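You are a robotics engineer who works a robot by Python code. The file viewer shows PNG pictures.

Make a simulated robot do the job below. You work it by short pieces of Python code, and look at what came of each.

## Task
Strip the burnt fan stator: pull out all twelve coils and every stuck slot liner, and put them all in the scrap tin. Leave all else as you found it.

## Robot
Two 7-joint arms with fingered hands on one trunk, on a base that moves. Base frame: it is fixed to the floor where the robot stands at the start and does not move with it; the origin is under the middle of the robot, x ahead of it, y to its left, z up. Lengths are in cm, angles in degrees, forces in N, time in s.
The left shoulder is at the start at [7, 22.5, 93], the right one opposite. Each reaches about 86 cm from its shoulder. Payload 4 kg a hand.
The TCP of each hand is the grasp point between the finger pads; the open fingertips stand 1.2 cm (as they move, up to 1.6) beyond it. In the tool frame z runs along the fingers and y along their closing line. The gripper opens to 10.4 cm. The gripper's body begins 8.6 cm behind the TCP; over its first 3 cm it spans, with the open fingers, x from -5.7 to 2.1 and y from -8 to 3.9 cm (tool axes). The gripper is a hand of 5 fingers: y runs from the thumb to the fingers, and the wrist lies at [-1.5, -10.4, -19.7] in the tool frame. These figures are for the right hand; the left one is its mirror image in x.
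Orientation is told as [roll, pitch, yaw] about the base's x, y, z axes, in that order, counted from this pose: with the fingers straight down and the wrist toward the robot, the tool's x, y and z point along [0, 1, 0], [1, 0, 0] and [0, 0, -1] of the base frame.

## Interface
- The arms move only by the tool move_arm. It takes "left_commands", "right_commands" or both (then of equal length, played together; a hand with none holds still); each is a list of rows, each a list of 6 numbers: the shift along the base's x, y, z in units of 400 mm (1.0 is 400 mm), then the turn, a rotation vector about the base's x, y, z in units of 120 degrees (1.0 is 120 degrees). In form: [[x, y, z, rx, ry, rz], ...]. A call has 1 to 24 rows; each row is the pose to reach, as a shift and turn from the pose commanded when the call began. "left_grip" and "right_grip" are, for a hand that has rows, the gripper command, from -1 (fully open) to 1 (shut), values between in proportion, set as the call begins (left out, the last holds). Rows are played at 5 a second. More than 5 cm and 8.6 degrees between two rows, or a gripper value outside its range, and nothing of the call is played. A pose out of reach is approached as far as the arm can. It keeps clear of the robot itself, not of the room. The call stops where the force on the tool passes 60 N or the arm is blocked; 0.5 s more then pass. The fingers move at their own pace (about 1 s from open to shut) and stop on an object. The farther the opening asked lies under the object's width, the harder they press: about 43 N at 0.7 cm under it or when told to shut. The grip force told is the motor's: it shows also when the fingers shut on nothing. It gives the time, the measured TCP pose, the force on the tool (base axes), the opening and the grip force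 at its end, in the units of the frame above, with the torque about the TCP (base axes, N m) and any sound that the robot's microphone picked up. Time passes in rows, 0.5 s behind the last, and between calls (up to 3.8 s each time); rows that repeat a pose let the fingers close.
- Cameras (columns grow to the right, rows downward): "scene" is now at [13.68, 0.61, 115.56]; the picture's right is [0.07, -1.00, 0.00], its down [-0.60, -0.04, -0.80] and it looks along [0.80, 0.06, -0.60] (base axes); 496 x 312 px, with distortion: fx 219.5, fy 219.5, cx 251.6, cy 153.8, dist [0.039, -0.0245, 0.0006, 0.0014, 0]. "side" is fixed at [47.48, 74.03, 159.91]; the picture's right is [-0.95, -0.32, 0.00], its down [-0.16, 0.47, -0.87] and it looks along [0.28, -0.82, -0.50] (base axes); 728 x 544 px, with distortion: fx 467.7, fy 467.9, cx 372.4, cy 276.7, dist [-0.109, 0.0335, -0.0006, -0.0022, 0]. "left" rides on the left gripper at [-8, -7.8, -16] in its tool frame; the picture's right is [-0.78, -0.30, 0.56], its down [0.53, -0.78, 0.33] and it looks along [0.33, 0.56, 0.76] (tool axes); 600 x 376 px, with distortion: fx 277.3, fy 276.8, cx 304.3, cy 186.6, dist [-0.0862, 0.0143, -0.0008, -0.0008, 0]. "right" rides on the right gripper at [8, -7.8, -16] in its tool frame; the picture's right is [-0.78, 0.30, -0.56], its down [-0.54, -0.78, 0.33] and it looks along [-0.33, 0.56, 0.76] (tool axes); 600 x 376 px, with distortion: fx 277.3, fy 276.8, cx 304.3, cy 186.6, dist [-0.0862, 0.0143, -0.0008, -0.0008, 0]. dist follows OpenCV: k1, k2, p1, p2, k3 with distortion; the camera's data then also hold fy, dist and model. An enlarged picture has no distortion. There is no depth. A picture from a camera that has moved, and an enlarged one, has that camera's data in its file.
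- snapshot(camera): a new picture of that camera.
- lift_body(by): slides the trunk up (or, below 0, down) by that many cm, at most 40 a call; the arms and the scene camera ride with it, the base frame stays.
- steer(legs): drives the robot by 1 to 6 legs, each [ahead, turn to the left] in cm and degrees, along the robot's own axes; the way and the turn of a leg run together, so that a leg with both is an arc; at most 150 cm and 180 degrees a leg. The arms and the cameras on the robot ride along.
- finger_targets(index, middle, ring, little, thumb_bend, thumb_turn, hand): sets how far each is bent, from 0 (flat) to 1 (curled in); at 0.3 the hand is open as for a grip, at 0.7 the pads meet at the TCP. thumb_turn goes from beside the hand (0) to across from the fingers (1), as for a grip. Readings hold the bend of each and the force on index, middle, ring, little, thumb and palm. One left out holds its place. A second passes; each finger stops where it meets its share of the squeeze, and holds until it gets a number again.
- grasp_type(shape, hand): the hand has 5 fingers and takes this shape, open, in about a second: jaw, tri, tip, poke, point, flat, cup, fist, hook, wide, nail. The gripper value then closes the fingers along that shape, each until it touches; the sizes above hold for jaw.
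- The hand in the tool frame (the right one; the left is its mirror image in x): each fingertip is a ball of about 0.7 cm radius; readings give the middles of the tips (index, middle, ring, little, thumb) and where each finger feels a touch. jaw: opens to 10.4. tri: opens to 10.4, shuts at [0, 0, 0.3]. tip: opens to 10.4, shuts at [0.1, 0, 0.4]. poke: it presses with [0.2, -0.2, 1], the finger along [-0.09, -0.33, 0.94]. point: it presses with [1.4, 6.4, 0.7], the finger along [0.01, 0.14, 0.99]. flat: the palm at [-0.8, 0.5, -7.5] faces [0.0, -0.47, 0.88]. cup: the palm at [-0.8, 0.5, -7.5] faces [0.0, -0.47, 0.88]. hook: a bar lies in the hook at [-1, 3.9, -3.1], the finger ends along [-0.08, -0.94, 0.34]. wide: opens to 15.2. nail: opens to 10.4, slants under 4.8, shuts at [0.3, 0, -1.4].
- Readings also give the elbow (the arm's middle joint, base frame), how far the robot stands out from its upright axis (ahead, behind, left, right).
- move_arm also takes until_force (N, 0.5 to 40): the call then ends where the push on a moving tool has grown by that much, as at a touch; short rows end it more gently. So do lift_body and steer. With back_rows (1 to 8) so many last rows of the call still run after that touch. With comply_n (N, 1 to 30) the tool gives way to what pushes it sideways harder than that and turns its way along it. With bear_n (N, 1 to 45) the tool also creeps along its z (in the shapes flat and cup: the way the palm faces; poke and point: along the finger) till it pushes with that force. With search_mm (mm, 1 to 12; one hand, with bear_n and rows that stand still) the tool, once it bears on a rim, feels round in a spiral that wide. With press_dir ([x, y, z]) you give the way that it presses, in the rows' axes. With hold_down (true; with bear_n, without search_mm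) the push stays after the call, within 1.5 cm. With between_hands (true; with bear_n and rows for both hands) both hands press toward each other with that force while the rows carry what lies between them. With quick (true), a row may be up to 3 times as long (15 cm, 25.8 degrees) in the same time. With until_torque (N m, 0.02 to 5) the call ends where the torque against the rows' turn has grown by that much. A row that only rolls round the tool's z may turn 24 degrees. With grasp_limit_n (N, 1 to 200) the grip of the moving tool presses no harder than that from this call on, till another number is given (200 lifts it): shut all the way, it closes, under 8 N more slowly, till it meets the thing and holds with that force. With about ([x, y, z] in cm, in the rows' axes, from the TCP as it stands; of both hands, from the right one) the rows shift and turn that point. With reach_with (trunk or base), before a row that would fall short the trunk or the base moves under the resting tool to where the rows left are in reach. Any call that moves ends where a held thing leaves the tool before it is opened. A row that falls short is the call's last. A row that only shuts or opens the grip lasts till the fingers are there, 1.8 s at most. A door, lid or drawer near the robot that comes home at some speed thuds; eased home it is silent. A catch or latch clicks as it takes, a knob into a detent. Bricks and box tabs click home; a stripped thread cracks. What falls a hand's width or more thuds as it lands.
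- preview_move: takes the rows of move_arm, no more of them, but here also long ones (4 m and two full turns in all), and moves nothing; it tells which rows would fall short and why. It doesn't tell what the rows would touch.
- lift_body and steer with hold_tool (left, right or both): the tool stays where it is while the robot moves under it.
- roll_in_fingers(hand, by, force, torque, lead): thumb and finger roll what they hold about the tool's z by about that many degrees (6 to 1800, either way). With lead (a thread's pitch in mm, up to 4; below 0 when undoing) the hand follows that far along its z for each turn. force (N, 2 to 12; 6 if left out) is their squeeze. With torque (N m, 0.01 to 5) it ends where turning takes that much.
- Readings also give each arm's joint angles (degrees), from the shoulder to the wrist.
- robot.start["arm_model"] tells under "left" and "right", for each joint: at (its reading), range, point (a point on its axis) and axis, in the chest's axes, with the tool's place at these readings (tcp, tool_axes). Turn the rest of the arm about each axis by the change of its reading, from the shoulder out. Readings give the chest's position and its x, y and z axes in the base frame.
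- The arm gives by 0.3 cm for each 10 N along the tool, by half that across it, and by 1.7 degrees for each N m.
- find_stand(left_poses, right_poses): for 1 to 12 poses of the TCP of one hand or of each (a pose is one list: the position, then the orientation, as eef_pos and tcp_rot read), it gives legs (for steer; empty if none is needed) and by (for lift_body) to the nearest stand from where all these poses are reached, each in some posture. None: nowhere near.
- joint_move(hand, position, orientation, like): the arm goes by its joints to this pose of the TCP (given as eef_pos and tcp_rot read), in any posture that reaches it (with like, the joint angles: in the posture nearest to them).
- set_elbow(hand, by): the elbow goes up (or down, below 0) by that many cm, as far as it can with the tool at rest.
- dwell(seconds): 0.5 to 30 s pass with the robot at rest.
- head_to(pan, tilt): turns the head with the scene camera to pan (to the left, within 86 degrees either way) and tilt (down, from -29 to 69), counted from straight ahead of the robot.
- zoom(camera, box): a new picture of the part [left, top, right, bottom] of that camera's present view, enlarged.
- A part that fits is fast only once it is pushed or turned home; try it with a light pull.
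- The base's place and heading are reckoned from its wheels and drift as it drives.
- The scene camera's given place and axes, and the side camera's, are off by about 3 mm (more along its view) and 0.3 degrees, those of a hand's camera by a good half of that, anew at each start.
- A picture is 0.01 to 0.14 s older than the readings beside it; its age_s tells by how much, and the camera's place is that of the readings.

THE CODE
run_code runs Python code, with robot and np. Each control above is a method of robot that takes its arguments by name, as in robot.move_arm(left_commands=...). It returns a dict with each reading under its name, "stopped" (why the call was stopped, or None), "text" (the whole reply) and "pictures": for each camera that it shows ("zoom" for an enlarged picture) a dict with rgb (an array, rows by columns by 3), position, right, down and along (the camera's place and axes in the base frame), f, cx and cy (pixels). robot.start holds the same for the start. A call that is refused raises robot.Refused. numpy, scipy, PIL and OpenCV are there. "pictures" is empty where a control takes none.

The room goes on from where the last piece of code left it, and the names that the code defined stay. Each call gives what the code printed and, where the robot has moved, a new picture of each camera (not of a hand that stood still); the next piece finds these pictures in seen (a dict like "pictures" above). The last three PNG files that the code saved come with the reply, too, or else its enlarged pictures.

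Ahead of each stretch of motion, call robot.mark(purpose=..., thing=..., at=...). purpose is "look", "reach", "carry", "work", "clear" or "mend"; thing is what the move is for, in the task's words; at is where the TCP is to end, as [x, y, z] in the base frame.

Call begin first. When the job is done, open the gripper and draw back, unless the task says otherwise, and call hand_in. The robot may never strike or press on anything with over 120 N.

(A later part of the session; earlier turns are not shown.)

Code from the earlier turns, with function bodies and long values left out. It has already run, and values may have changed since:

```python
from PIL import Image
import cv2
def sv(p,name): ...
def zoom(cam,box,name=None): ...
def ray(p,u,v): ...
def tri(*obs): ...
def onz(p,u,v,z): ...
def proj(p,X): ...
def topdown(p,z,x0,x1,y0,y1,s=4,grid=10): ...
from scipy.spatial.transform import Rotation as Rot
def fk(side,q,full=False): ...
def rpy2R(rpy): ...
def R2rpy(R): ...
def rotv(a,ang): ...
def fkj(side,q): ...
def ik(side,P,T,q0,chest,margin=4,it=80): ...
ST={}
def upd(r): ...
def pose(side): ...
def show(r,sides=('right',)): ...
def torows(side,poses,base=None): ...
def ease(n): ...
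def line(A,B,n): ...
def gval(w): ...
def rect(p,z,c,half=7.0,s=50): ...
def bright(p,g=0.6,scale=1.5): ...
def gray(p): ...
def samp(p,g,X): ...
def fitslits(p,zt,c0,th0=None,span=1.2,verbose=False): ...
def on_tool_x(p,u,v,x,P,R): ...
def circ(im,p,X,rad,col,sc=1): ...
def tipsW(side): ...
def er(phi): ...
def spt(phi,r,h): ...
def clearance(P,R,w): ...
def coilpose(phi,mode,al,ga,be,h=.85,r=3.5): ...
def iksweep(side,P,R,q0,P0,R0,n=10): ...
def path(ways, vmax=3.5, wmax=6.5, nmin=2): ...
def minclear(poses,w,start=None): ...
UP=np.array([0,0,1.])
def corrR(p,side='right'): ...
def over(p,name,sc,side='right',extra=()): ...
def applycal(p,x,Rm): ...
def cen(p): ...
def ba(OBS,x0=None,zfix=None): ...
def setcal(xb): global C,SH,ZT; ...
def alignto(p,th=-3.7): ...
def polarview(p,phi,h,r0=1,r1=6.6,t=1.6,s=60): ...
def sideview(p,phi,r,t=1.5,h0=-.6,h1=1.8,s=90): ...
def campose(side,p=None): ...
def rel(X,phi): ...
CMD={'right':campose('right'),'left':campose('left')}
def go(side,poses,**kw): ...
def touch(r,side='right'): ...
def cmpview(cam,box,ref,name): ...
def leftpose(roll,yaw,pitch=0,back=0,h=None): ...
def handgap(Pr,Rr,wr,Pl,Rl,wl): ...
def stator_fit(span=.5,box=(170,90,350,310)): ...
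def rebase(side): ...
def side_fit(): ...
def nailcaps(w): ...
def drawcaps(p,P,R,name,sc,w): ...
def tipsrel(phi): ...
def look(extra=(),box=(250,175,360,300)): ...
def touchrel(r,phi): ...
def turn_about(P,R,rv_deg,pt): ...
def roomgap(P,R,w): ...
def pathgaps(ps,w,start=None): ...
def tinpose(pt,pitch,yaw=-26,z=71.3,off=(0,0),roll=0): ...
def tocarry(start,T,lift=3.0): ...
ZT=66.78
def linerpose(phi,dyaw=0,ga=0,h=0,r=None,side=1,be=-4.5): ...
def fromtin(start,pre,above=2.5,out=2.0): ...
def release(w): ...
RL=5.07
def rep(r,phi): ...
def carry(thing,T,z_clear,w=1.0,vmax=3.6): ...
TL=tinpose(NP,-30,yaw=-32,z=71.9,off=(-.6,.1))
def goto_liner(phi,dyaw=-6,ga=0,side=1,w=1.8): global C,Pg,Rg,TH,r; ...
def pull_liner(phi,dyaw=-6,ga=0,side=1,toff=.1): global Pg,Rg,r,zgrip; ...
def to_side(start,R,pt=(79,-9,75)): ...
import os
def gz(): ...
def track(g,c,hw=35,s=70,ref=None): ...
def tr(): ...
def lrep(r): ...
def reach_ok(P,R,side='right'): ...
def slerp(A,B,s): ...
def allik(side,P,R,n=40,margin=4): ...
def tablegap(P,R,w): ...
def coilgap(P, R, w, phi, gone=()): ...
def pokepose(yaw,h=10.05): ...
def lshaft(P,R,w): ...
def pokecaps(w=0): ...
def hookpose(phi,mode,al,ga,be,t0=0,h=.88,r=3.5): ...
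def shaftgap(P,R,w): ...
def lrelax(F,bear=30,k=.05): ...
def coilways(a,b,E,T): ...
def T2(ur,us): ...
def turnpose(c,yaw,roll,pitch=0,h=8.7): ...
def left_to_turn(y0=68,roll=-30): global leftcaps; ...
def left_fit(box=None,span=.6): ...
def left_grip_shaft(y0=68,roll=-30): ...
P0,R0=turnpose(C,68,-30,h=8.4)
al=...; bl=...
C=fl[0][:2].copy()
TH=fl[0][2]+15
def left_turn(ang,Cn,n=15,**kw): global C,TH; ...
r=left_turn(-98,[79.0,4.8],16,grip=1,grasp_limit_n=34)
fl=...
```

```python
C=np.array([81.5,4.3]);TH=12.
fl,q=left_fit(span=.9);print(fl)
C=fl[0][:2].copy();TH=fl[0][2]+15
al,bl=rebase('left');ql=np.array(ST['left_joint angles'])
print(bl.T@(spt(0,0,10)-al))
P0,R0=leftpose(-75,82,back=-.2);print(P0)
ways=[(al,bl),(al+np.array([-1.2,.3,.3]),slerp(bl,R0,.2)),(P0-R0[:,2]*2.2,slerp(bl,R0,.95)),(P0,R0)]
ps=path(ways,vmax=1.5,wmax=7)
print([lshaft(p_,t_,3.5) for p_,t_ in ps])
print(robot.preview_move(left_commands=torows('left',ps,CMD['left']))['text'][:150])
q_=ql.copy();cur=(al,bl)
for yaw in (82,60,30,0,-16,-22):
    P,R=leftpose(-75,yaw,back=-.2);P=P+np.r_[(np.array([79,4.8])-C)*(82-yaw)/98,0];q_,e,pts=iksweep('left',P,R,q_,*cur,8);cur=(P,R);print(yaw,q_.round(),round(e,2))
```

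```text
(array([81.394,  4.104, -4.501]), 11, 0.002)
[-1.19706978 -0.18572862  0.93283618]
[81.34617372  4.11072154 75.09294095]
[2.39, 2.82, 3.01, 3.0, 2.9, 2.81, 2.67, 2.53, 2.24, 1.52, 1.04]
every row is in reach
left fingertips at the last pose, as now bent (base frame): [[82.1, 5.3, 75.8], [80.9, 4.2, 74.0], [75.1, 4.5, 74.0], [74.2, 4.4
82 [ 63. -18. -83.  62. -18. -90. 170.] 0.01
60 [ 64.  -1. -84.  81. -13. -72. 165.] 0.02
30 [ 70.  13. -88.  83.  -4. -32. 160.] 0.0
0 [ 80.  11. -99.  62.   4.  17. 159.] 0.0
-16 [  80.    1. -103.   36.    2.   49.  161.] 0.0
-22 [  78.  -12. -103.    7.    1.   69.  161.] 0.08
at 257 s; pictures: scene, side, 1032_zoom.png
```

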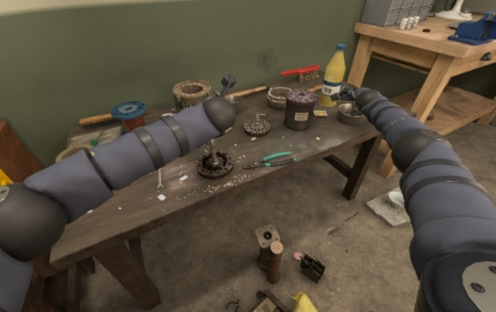

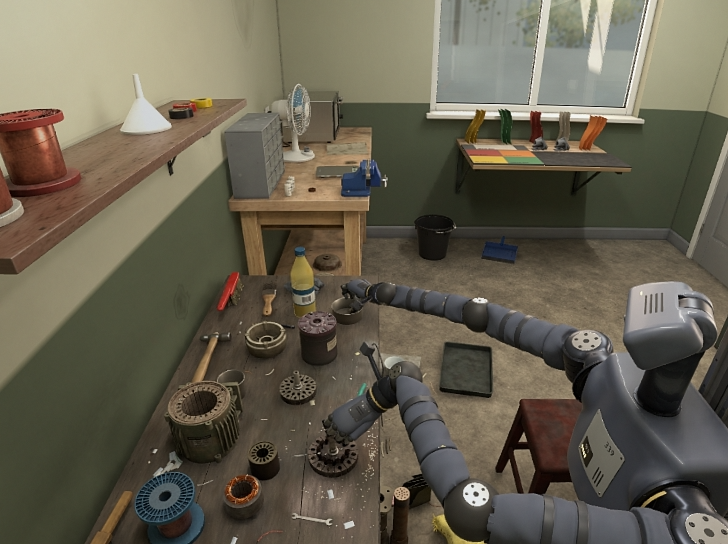

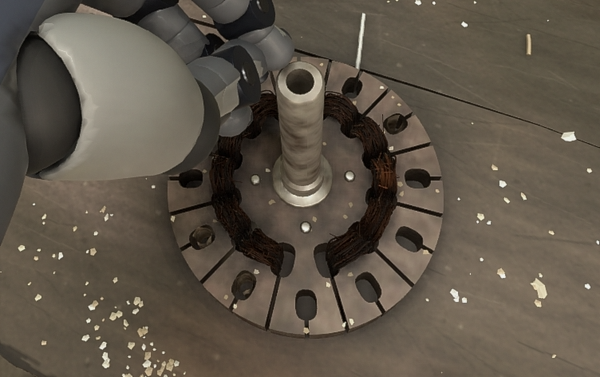

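```python
al,bl=rebase('left')
P0,R0=leftpose(-75,79,back=-.05)
ways=[(al,bl),(al+np.array([-1.2,.3,.3]),slerp(bl,R0,.2)),(P0-R0[:,2]*2.2,slerp(bl,R0,.95)),(P0,R0)]
ps=path(ways,vmax=1.5,wmax=7)
print([lshaft(p_,t_,3.2) for p_,t_ in ps])
pv=robot.preview_move(left_commands=torows('left',ps,CMD['left']))['text'];print(pv[:60])
if pv.startswith('every'):
    robot.mark(purpose='mend',thing='stator',at=list(P0))
    r=go('left',ps,grip=gval(3.2));lrep(r);print(r['left_joint angles'],r['left_tcp_rot'])
    fl,q=left_fit();print(fl)
    al,bl=campose('left');print(bl.T@(np.r_[fl[0][:2],ZT+8.3]-al))
    p=zoom('left',[250,160,380,300]);bright(p,scale=1.5).save('a.png')
```

```text
[2.31, 2.74, 2.92, 2.96, 2.88, 2.8, 2.68, 2.56, 2.26, 1.51, 0.99]
every row is in reach
left fingertips at the last pose, as n
259.6 [80.95, 4.19, 75.03] [80.96  4.13 74.92] [-1.3, -0.4, -0.2] [0.1, 0.0, 0.0, 0.0, 0.0, 0.0] 0.1 [[-0.76, 2.27, 0.48], [0.94, 2.29, 0.45], [-0.1, -2.35, 0.33]]
[66.4, -14.1, -87.3, 66.9, -12.0, -90.0, 171.9] [-74.5, 0.0, 78.7]
(array([81.344,  3.904, -4.664]), 6, 0.002)
[-0.26425101 -0.14293834  0.3602588 ]
at 260 s; pictures: scene, left, side, a.png
```

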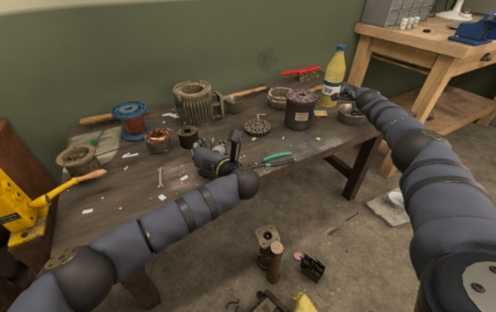

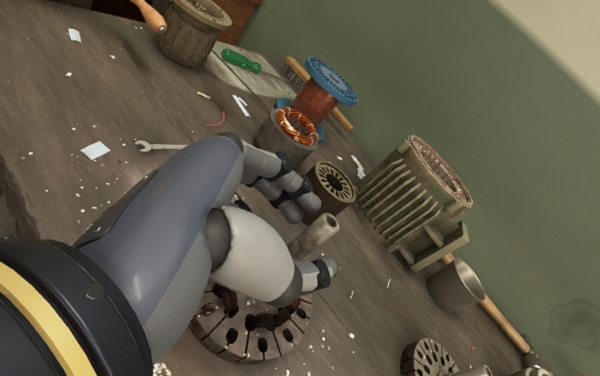

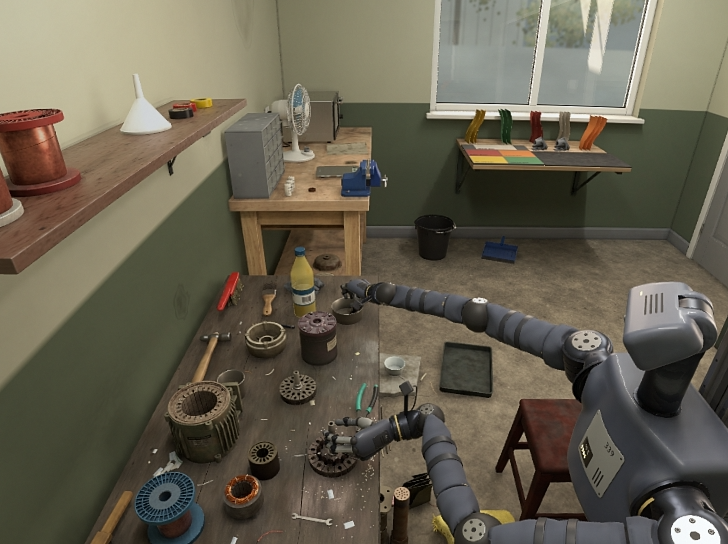

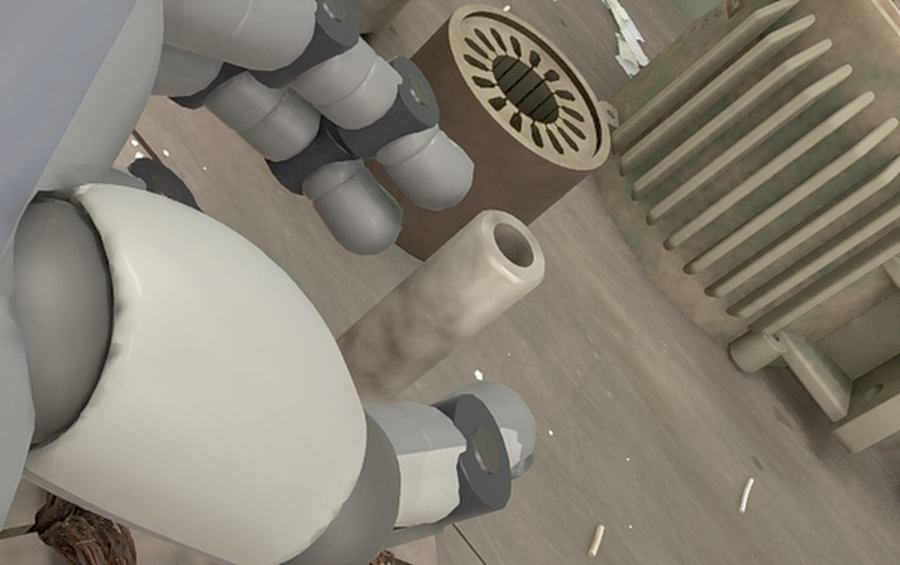

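```python
C=fl[0][:2].copy();TH=fl[0][2]+15
al,bl=rebase('left');al=al+bl[:,2]*.1+bl[:,1]*-.15
robot.mark(purpose='work',thing='stator',at=list(al+UP*.3))
r=go('left',[(al,bl)]*4,grip=1,grasp_limit_n=32);lrep(r);print(touch(r,'left')[:2],r['left_wrist_force'])
if min(r['left_finger forces'][i] for i in (0,1,4))>5:
    al,bl=CMD['left']
    r=go('left',[(al+UP*.4,bl),(al+UP*.8,bl),(al+UP*.8,bl)]);lrep(r);print(touch(r,'left')[:2])
```

```text
261.6 [81.07, 4.12, 75.04] [81.07  4.03 74.83] ['left_mean force: [-0.77, 0.07, 0.06]'] [12.9, 14.8, 0.1, 0.0, 29.5, 0.0] 32.0 [[-0.66, 1.24, 0.42], [0.84, 1.09, 0.32], [0.0, -1.02, 0.26]]
['left_mean force: [-0.77, 0.07, 0.06]', 'left_touch: [[-0.69, 0.85, 0.32], [0.85, 0.75, 0.32], -, -, [0.06, -0.64, 0.36]]'] [-0.8, -2.2, -0.4]
262.7 [81.28, 4.18, 75.52] [81.3   4.23 75.38] [0.2, 0.1, -14.3] [13.0, 16.5, 0.0, 0.0, 28.0, 0.0] 33.1 [[-0.59, 1.4, 0.32], [0.84, 1.09, 0.32], [0.18, -0.95, 0.21]]
['left_touch: [[-0.58, 0.95, 0.33], [0.94, 0.88, 0.42], -, -, [0.15, -0.56, 0.36]]']
at 263 s; pictures: scene, left, side
```

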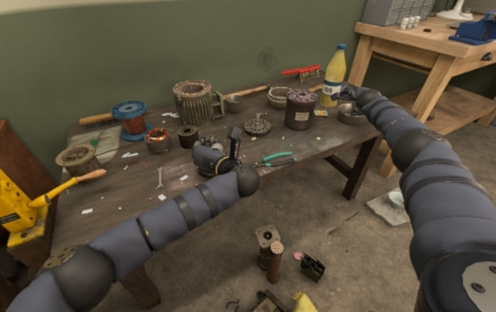

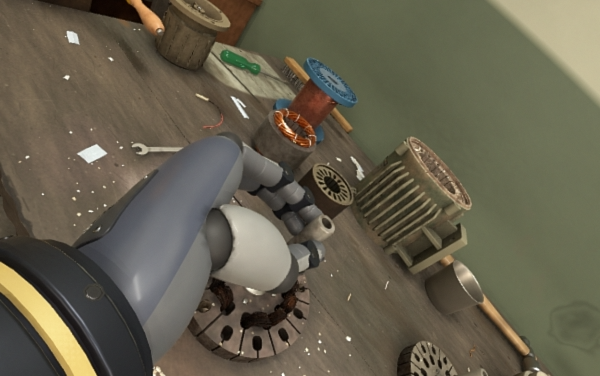

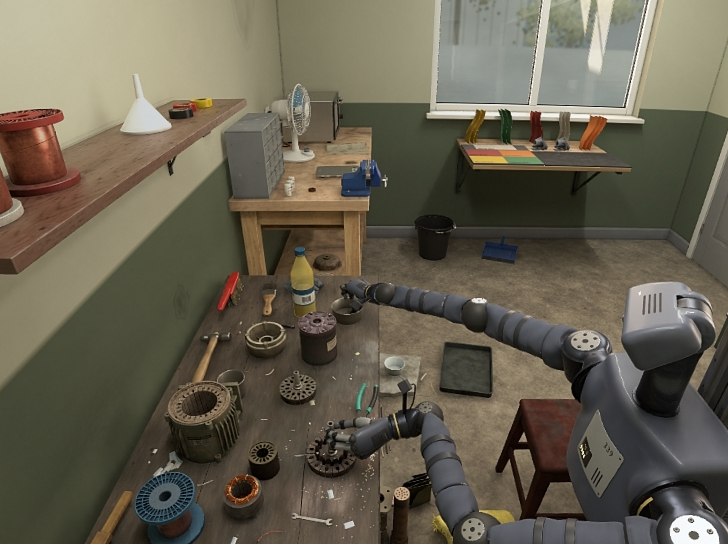

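```python
r=left_turn(-96,[79.0,4.7],17)
if r:
    p=zoom('scene',[180,125,255,195]);bright(p,scale=1.7).save('b.png')
    fl,q=left_fit(span=1.);print(fl);bright(q,scale=1.6).save('a.png');print(touch(r,'left'))
```

```text
267.0 [79.37, 5.27, 76.52] [79.33  5.23 76.35] [1.1, 0.1, 0.1] [0.1, 0.0, 0.0, 0.0, 0.0, 0.0] 1.0 [[-0.92, 0.77, 0.36], [1.04, -0.54, -0.04], [-0.02, 1.55, -0.42]]
stopped in row 17 (left hand): the held thing left the tool; the commanded pose is now the measured one [-74.8, -0.2, -17.0] [84.8, -1.5, -115.9, 32.8, 18.0, 52.2, 156.9]
(array([ 78.953,   4.088, -98.981]), 7, 0.002)
[]
at 267 s; pictures: scene, left, side, b.png, a.png
```

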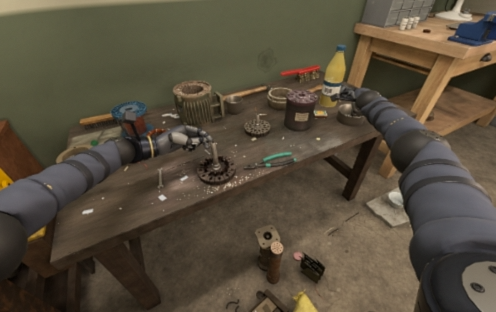

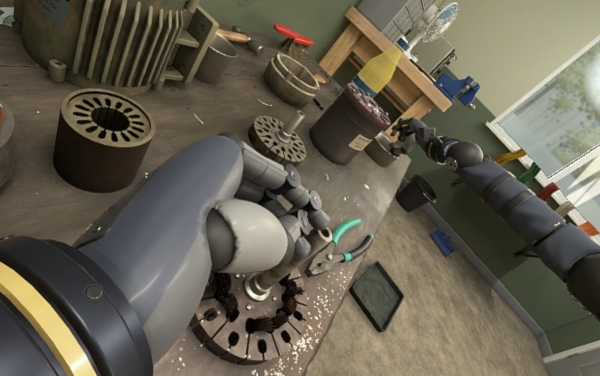

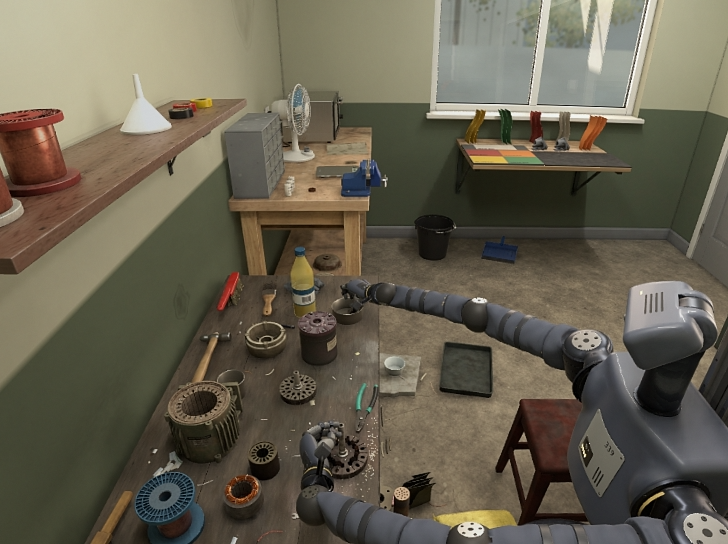

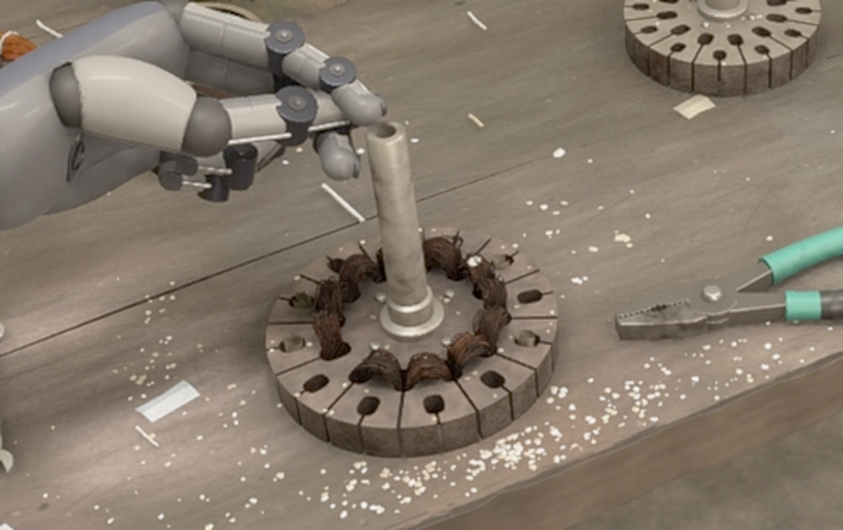

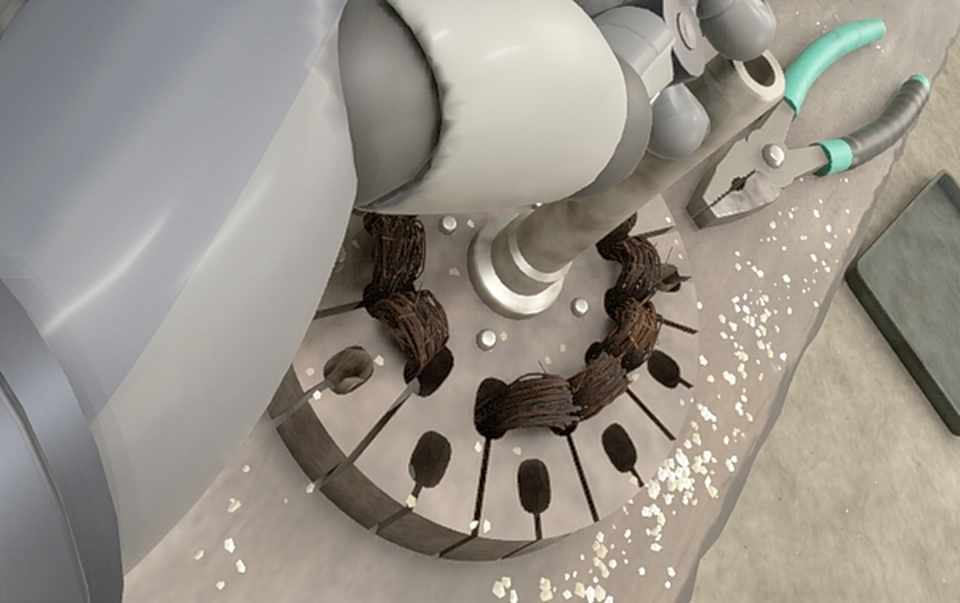

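```python
C=fl[0][:2].copy();TH=fl[0][2]+15;CMD['left']=campose('left');handcaps=nailcaps
rebase('right');kk=330;phi=TH+kk
ok=goto_liner(phi,dyaw=-6)
```

```text
18 {'motor': 5.1, 'bottle': 9.0, 'st2': 12.4, 'tin': 0.3, 'table': 1.4, 'shaft': 2.4, 'left': 3.4} 
t 271.9 stopped None
  right [76.63, -0.98, 67.29] [0.1, -3.2, -30.2] F [0.4, 0.0, 0.6] w 1.87 gf 0.0 ff [0.0, 0.1, 0.0, 0.0, 0.0, 0.0]
(array([ 79.203,   3.813, -99.089]), 11, 0.006)
[[5.28, 1.32, 2.02], [4.97, -1.94, 1.9]]
at 272 s; pictures: scene, right, side, a.png
```

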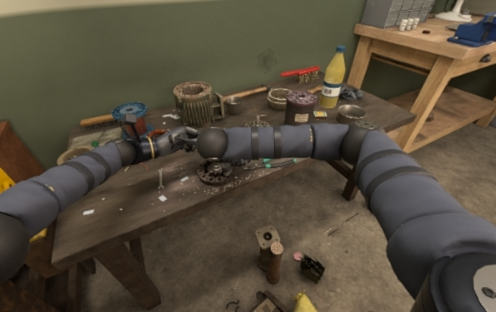

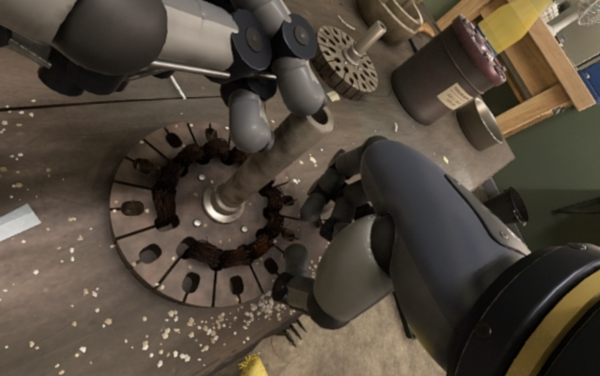

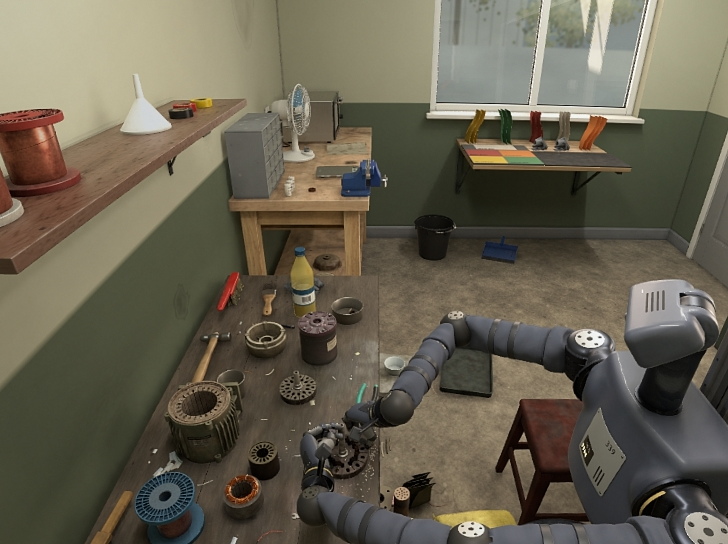

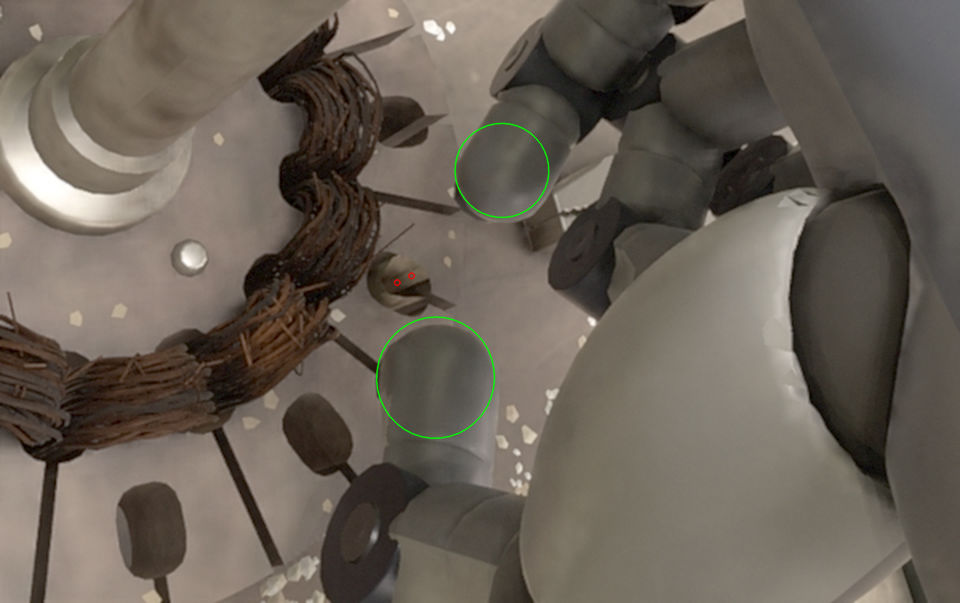

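```python
phi=TH+kk
held=pull_liner(phi,-6);print(held,r['right_fingertips'][::4],touch(r))
look([spt(phi,RL,0)])
```

```text
t 273.3 tcp [77.02, -0.95, 66.13] F(r,t,z) [0.7, -0.3, 3.1] w 1.85 gf 0.0 ff [0.1, 3.9] tips [[4.9, 1.73, 0.8], [4.7, -1.49, 0.78]] touch [[4.96, -1.6, 0.06]] [] 
t 274.4 tcp [77.06, -0.96, 66.17] F(r,t,z) [0.1, 0.5, 3.0] w 0.32 gf 4.8 ff [2.1, 2.7] tips [[4.86, 1.0, 0.65], [4.75, -0.83, 0.79]] touch [[4.63, 0.57, 0.25], [4.86, -0.54, 0.2]] [] 
t 277.3 tcp [77.12, -0.93, 66.84] F(r,t,z) [0.4, 1.7, -0.8] w 0.0 gf 7.8 ff [11.3, 9.9] tips [[4.63, 0.72, 1.46], [4.64, -0.82, 1.62]] touch [[4.6, 0.36, 0.87], [4.58, -0.38, 0.88]] ['heard: pop'] 
True [[0.41, 0.53, -1.27], [0.24, -0.99, -1.5]] ['right_touch: [[0.4, 0.14, -0.69], -, -, -, [0.34, -0.6, -0.74]]', 'heard: pop']
at 277 s; pictures: scene, right, side, a.png
```

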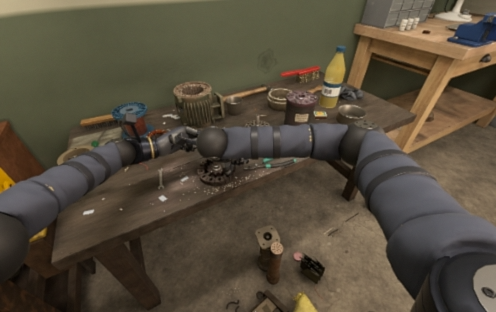

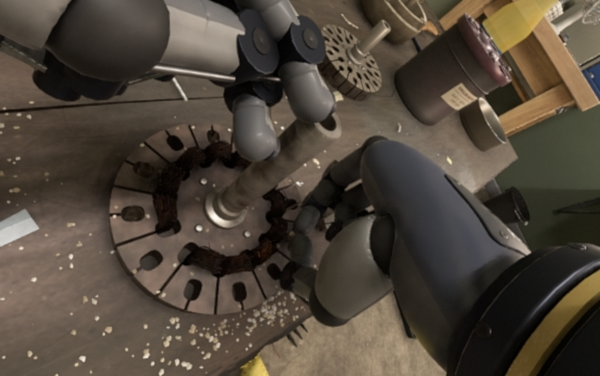

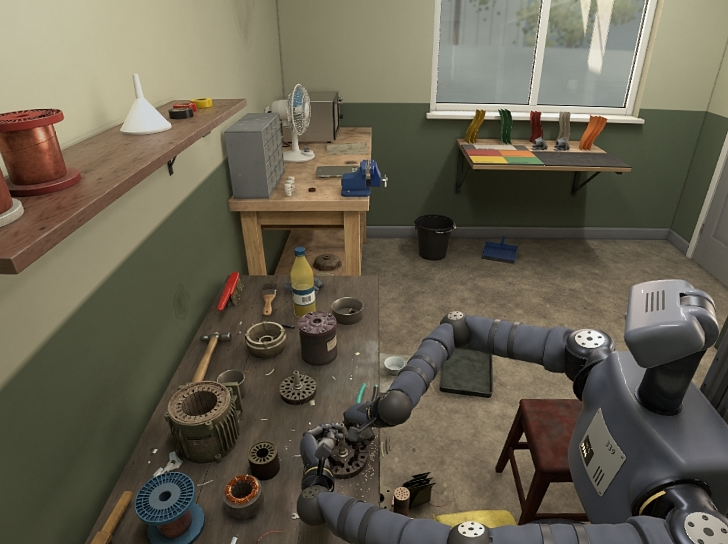

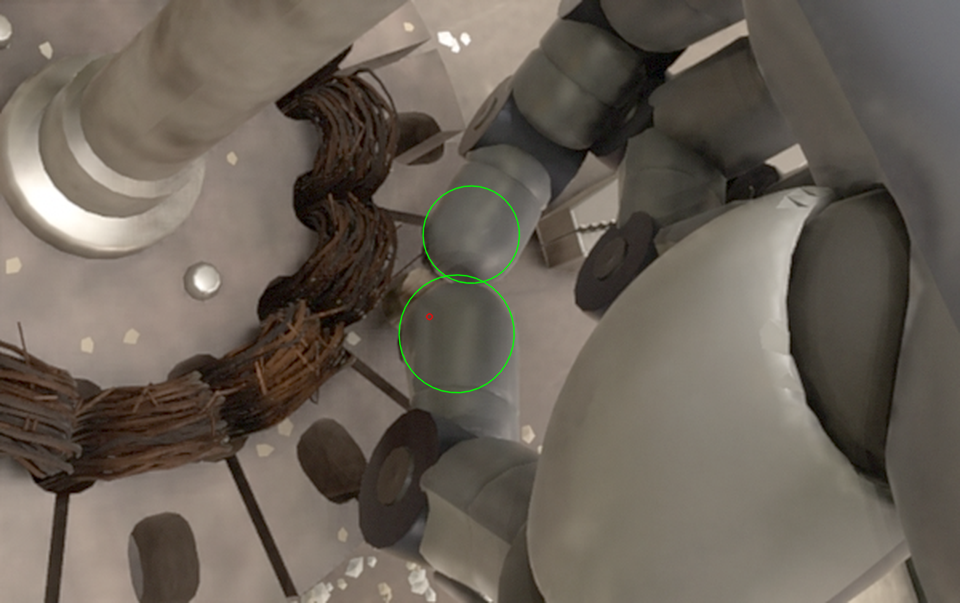

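```python
def tinlook(name='b.png'):
    p=zoom('right',[175,170,345,350]);bright(p,g=.6,scale=1.5).save(name)
r=carry('slot liner',TL,zgrip+2.8)
if r and r['stopped'] is None and min(r['right_finger forces'][::4])>1.5:
    r=release(1.8);tinlook()
```

```text
3 17 {'motor': 5.3, 'bottle': 8.8, 'st2': 12.0, 'tin': 1.0, 'table': 1.8, 'shaft': 2.2, 'left': 3.4}
t 281.1 stopped stopped in row 17 (right hand): the held thing left the tool; the commanded pose is now the measured one
  right [90.52, -45.06, 74.24] [-0.4, -24.8, -31.5] F [0.8, 0.2, 0.3] w 0.0 gf 15.9 ff [0.0, 0.0, 0.0, 0.1, 0.0, 0.0]
['heard: thud, thud']
at 281 s; pictures: scene, right, side
```

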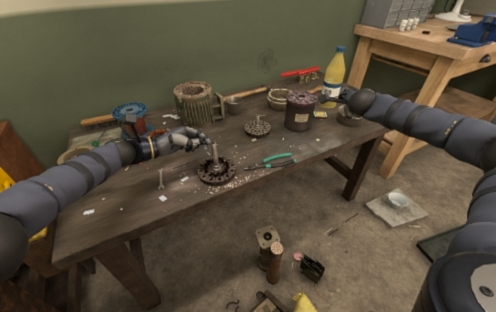

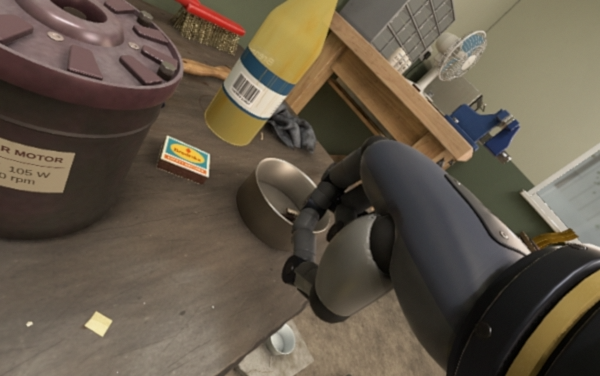

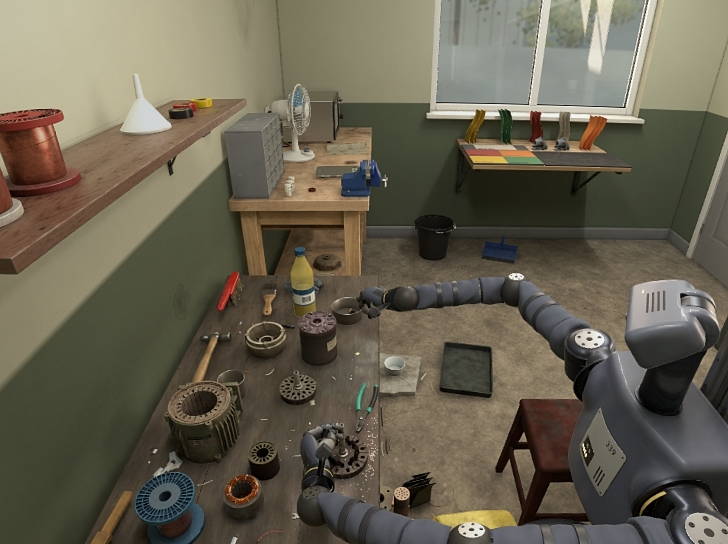

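```python
p=zoom('side',[330,290,400,400]);bright(p,g=.7,scale=1.6).save('a.png')
p=zoom('side',[370,300,500,440]);bright(p,g=.7,scale=1.6).save('b.png')
p=zoom('scene',[290,110,440,240]);bright(p,g=.7,scale=2.2).save('c.png')
```

```text
at 282 s; pictures: a.png, b.png, c.png
```

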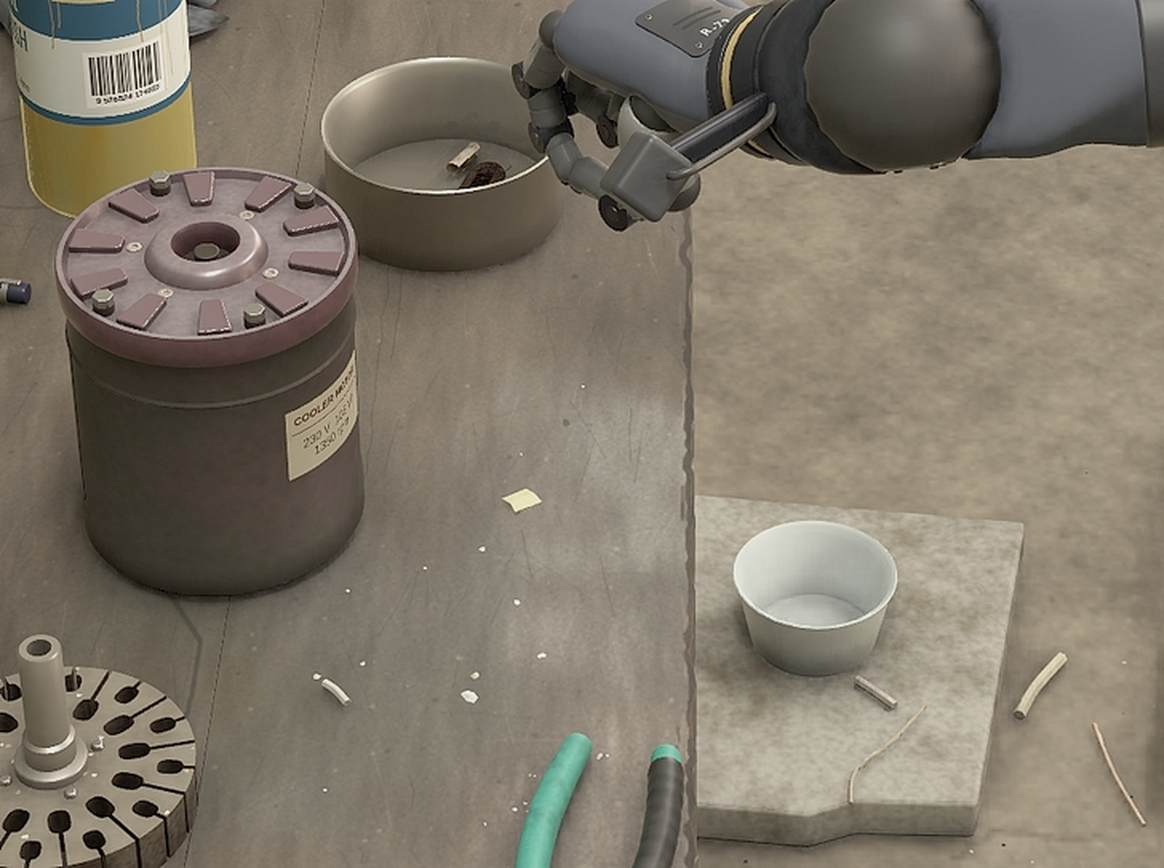

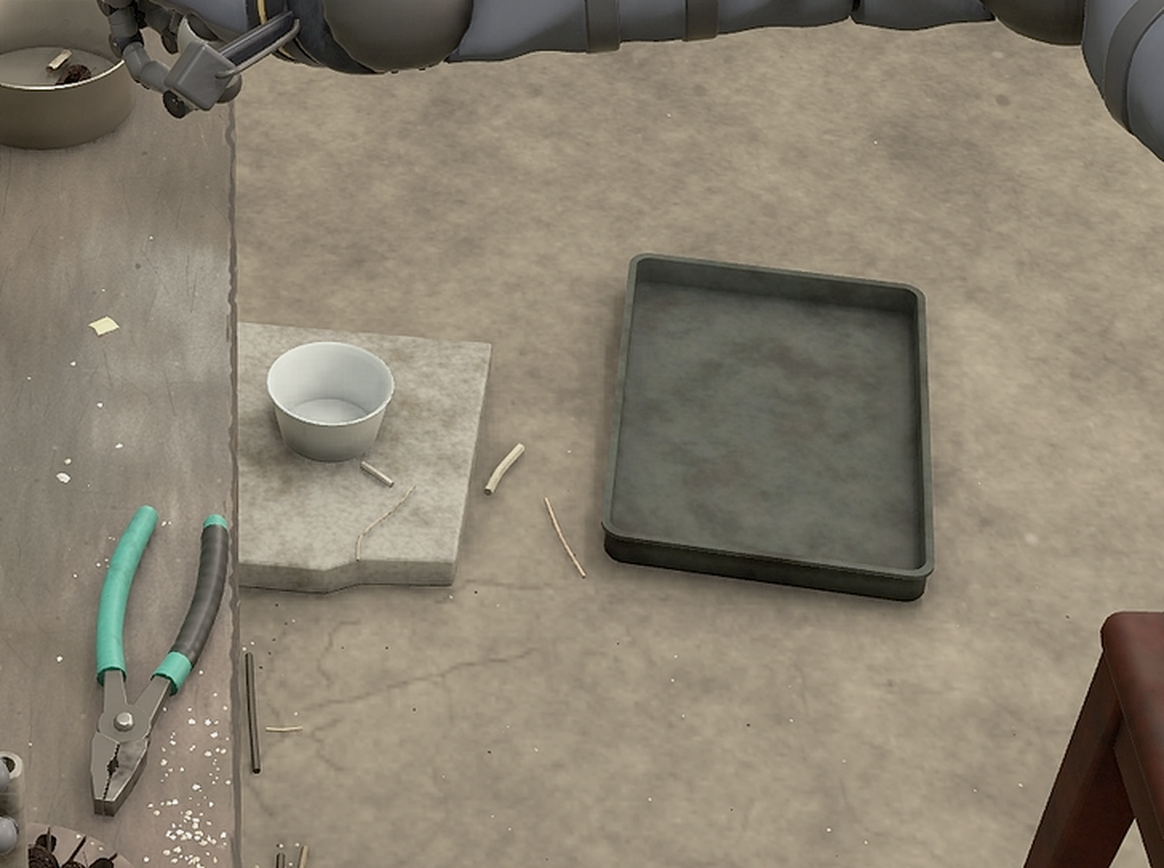

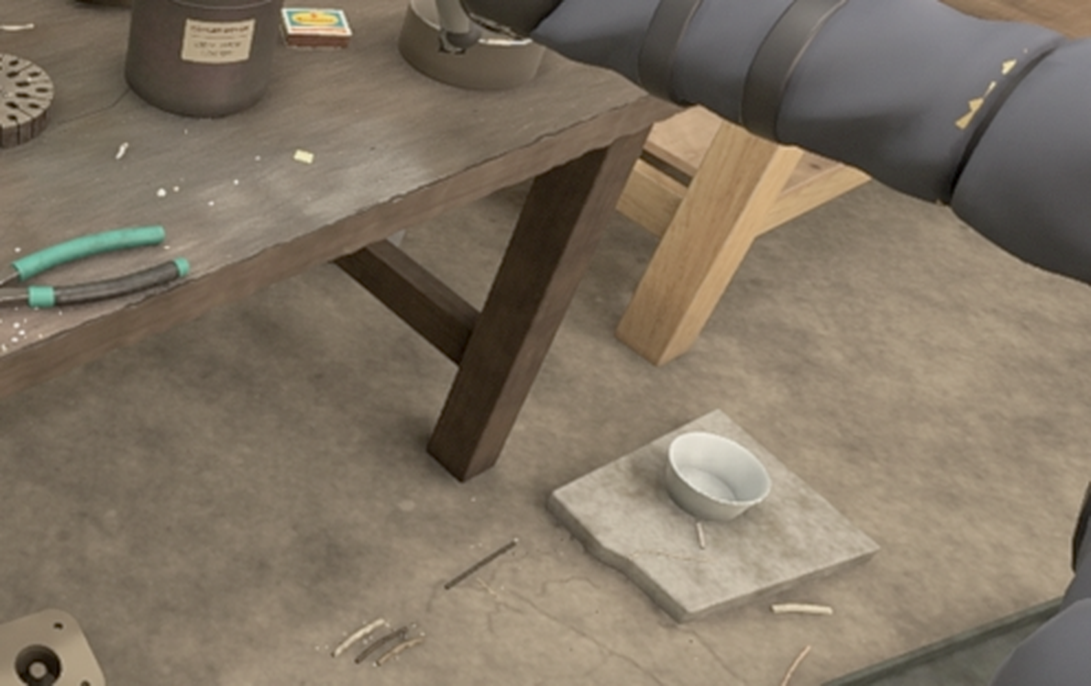

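```python
s0=robot.start['pictures']['side']['rgb'];s1=robot.snapshot(camera='side')['pictures']['side']['rgb']
c=lambda s:Image.fromarray(s[345:400,375:435]).resize((600,550),Image.BICUBIC)
im=Image.new('RGB',(1200,550));im.paste(c(s0),(0,0));im.paste(c(s1),(600,0));im.save('a.png')
p=zoom('side',[394,368,412,384]);bright(p,g=.8,scale=1.2).save('b.png')
p=zoom('right',[0,150,330,376]);bright(p,g=.7,scale=2).save('c.png')
print(sorted(os.listdir('pics'))[-8:],len(os.listdir('pics')))
```

```text
['996_left.json', '996_left.png', '997_left.json', '997_left.png', '998_left.json', '998_left.png', '999_zoom.json', '999_zoom.png'] 2354
at 282 s; pictures: a.png, b.png, c.png
```

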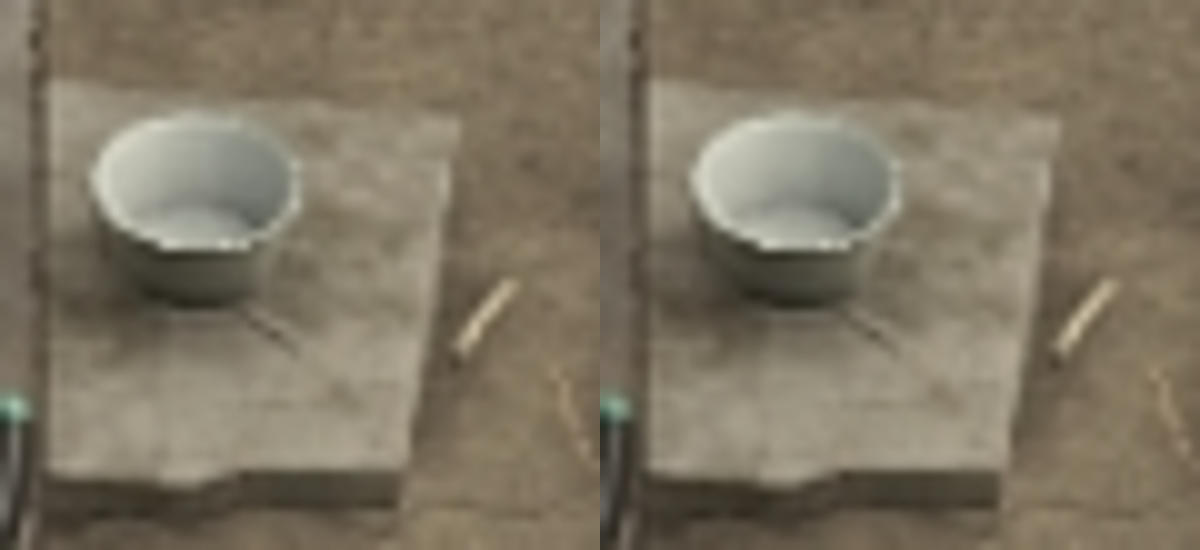

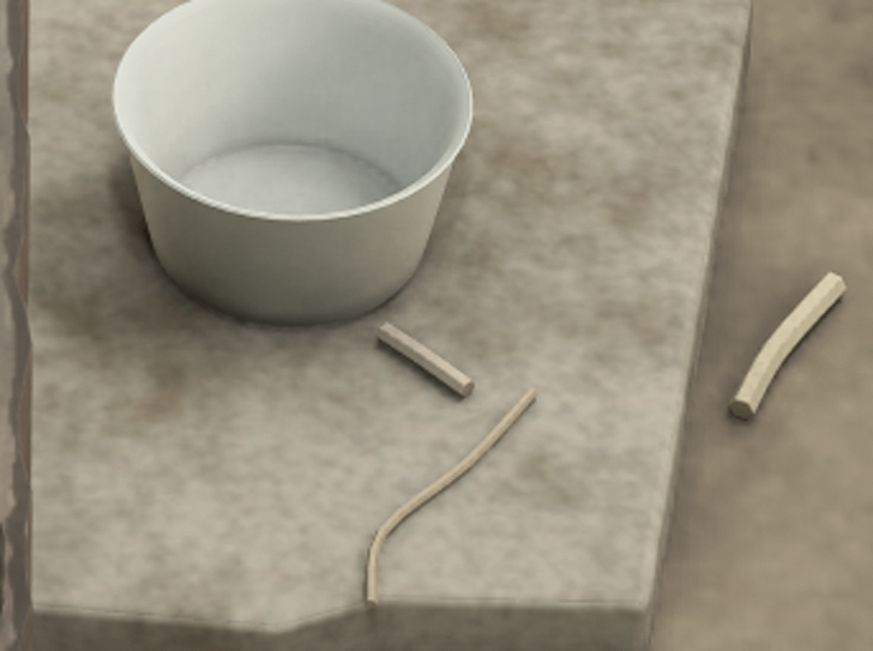

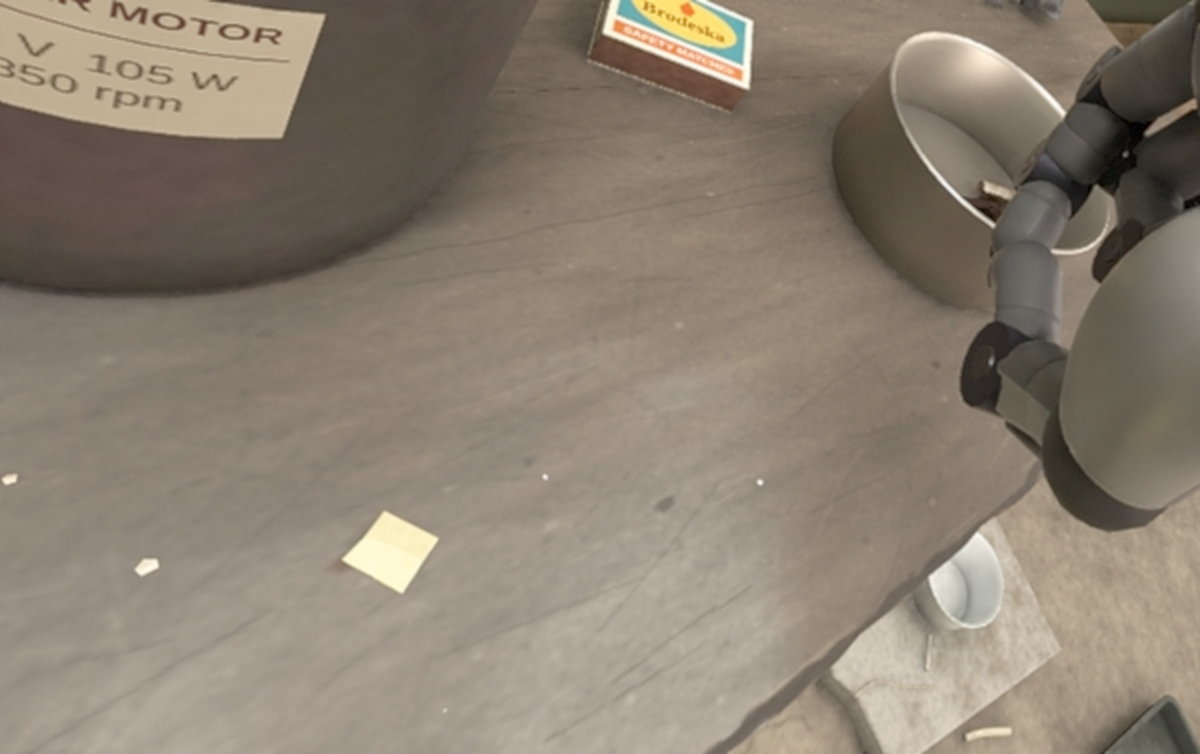

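```python
import glob,json,re
def pics(cam):
    L=[(int(os.path.basename(f).split('_')[0]),f) for f in glob.glob('pics/*_%s.png'%cam)];return [f for _,f in sorted(L)]
ss=pics('side');print(ss[-8:]);print(open(ss[-1][:-3]+'json').read()[:600])
ld=lambda f:np.array(Image.open(f).convert('RGB')).astype(np.float32)
now=ld(ss[-1])
old=np.median([ld(f) for f in ss[-24:-3]],axis=0)
d=cv2.GaussianBlur(np.abs(now-old).mean(2),(0,0),.7)
Image.fromarray(np.clip(d*12,0,255).astype(np.uint8)).resize((1456,1088),Image.NEAREST).save('a.png')
sc=pics('scene');now2=ld(sc[-1]);old2=np.median([ld(f) for f in sc[-12:-2]],axis=0)
d2=cv2.GaussianBlur(np.abs(now2-old2).mean(2),(0,0),.7)
Image.fromarray(np.clip(d2*10,0,255).astype(np.uint8)).resize((1240,780),Image.NEAREST).save('b.png')
```

```text
['pics/1035_side.png', 'pics/1045_side.png', 'pics/1051_side.png', 'pics/1060_side.png', 'pics/1070_side.png', 'pics/1086_side.png', 'pics/1090_side.png', 'pics/1094_side.png']
{"position": [47.48, 74.03, 159.91], "right": [-0.9471, -0.3209, 0.0], "down": [-0.1594, 0.4704, -0.8679], "along": [0.2785, -0.822, -0.4967], "f": 467.7, "cx": 372.4, "cy": 276.7, "fy": 467.9, "dist": [-0.109, 0.0335, -0.0006, -0.0022, 0], "model": "radial", "age_s": 0.103}
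at 282 s; pictures: a.png, b.png
```

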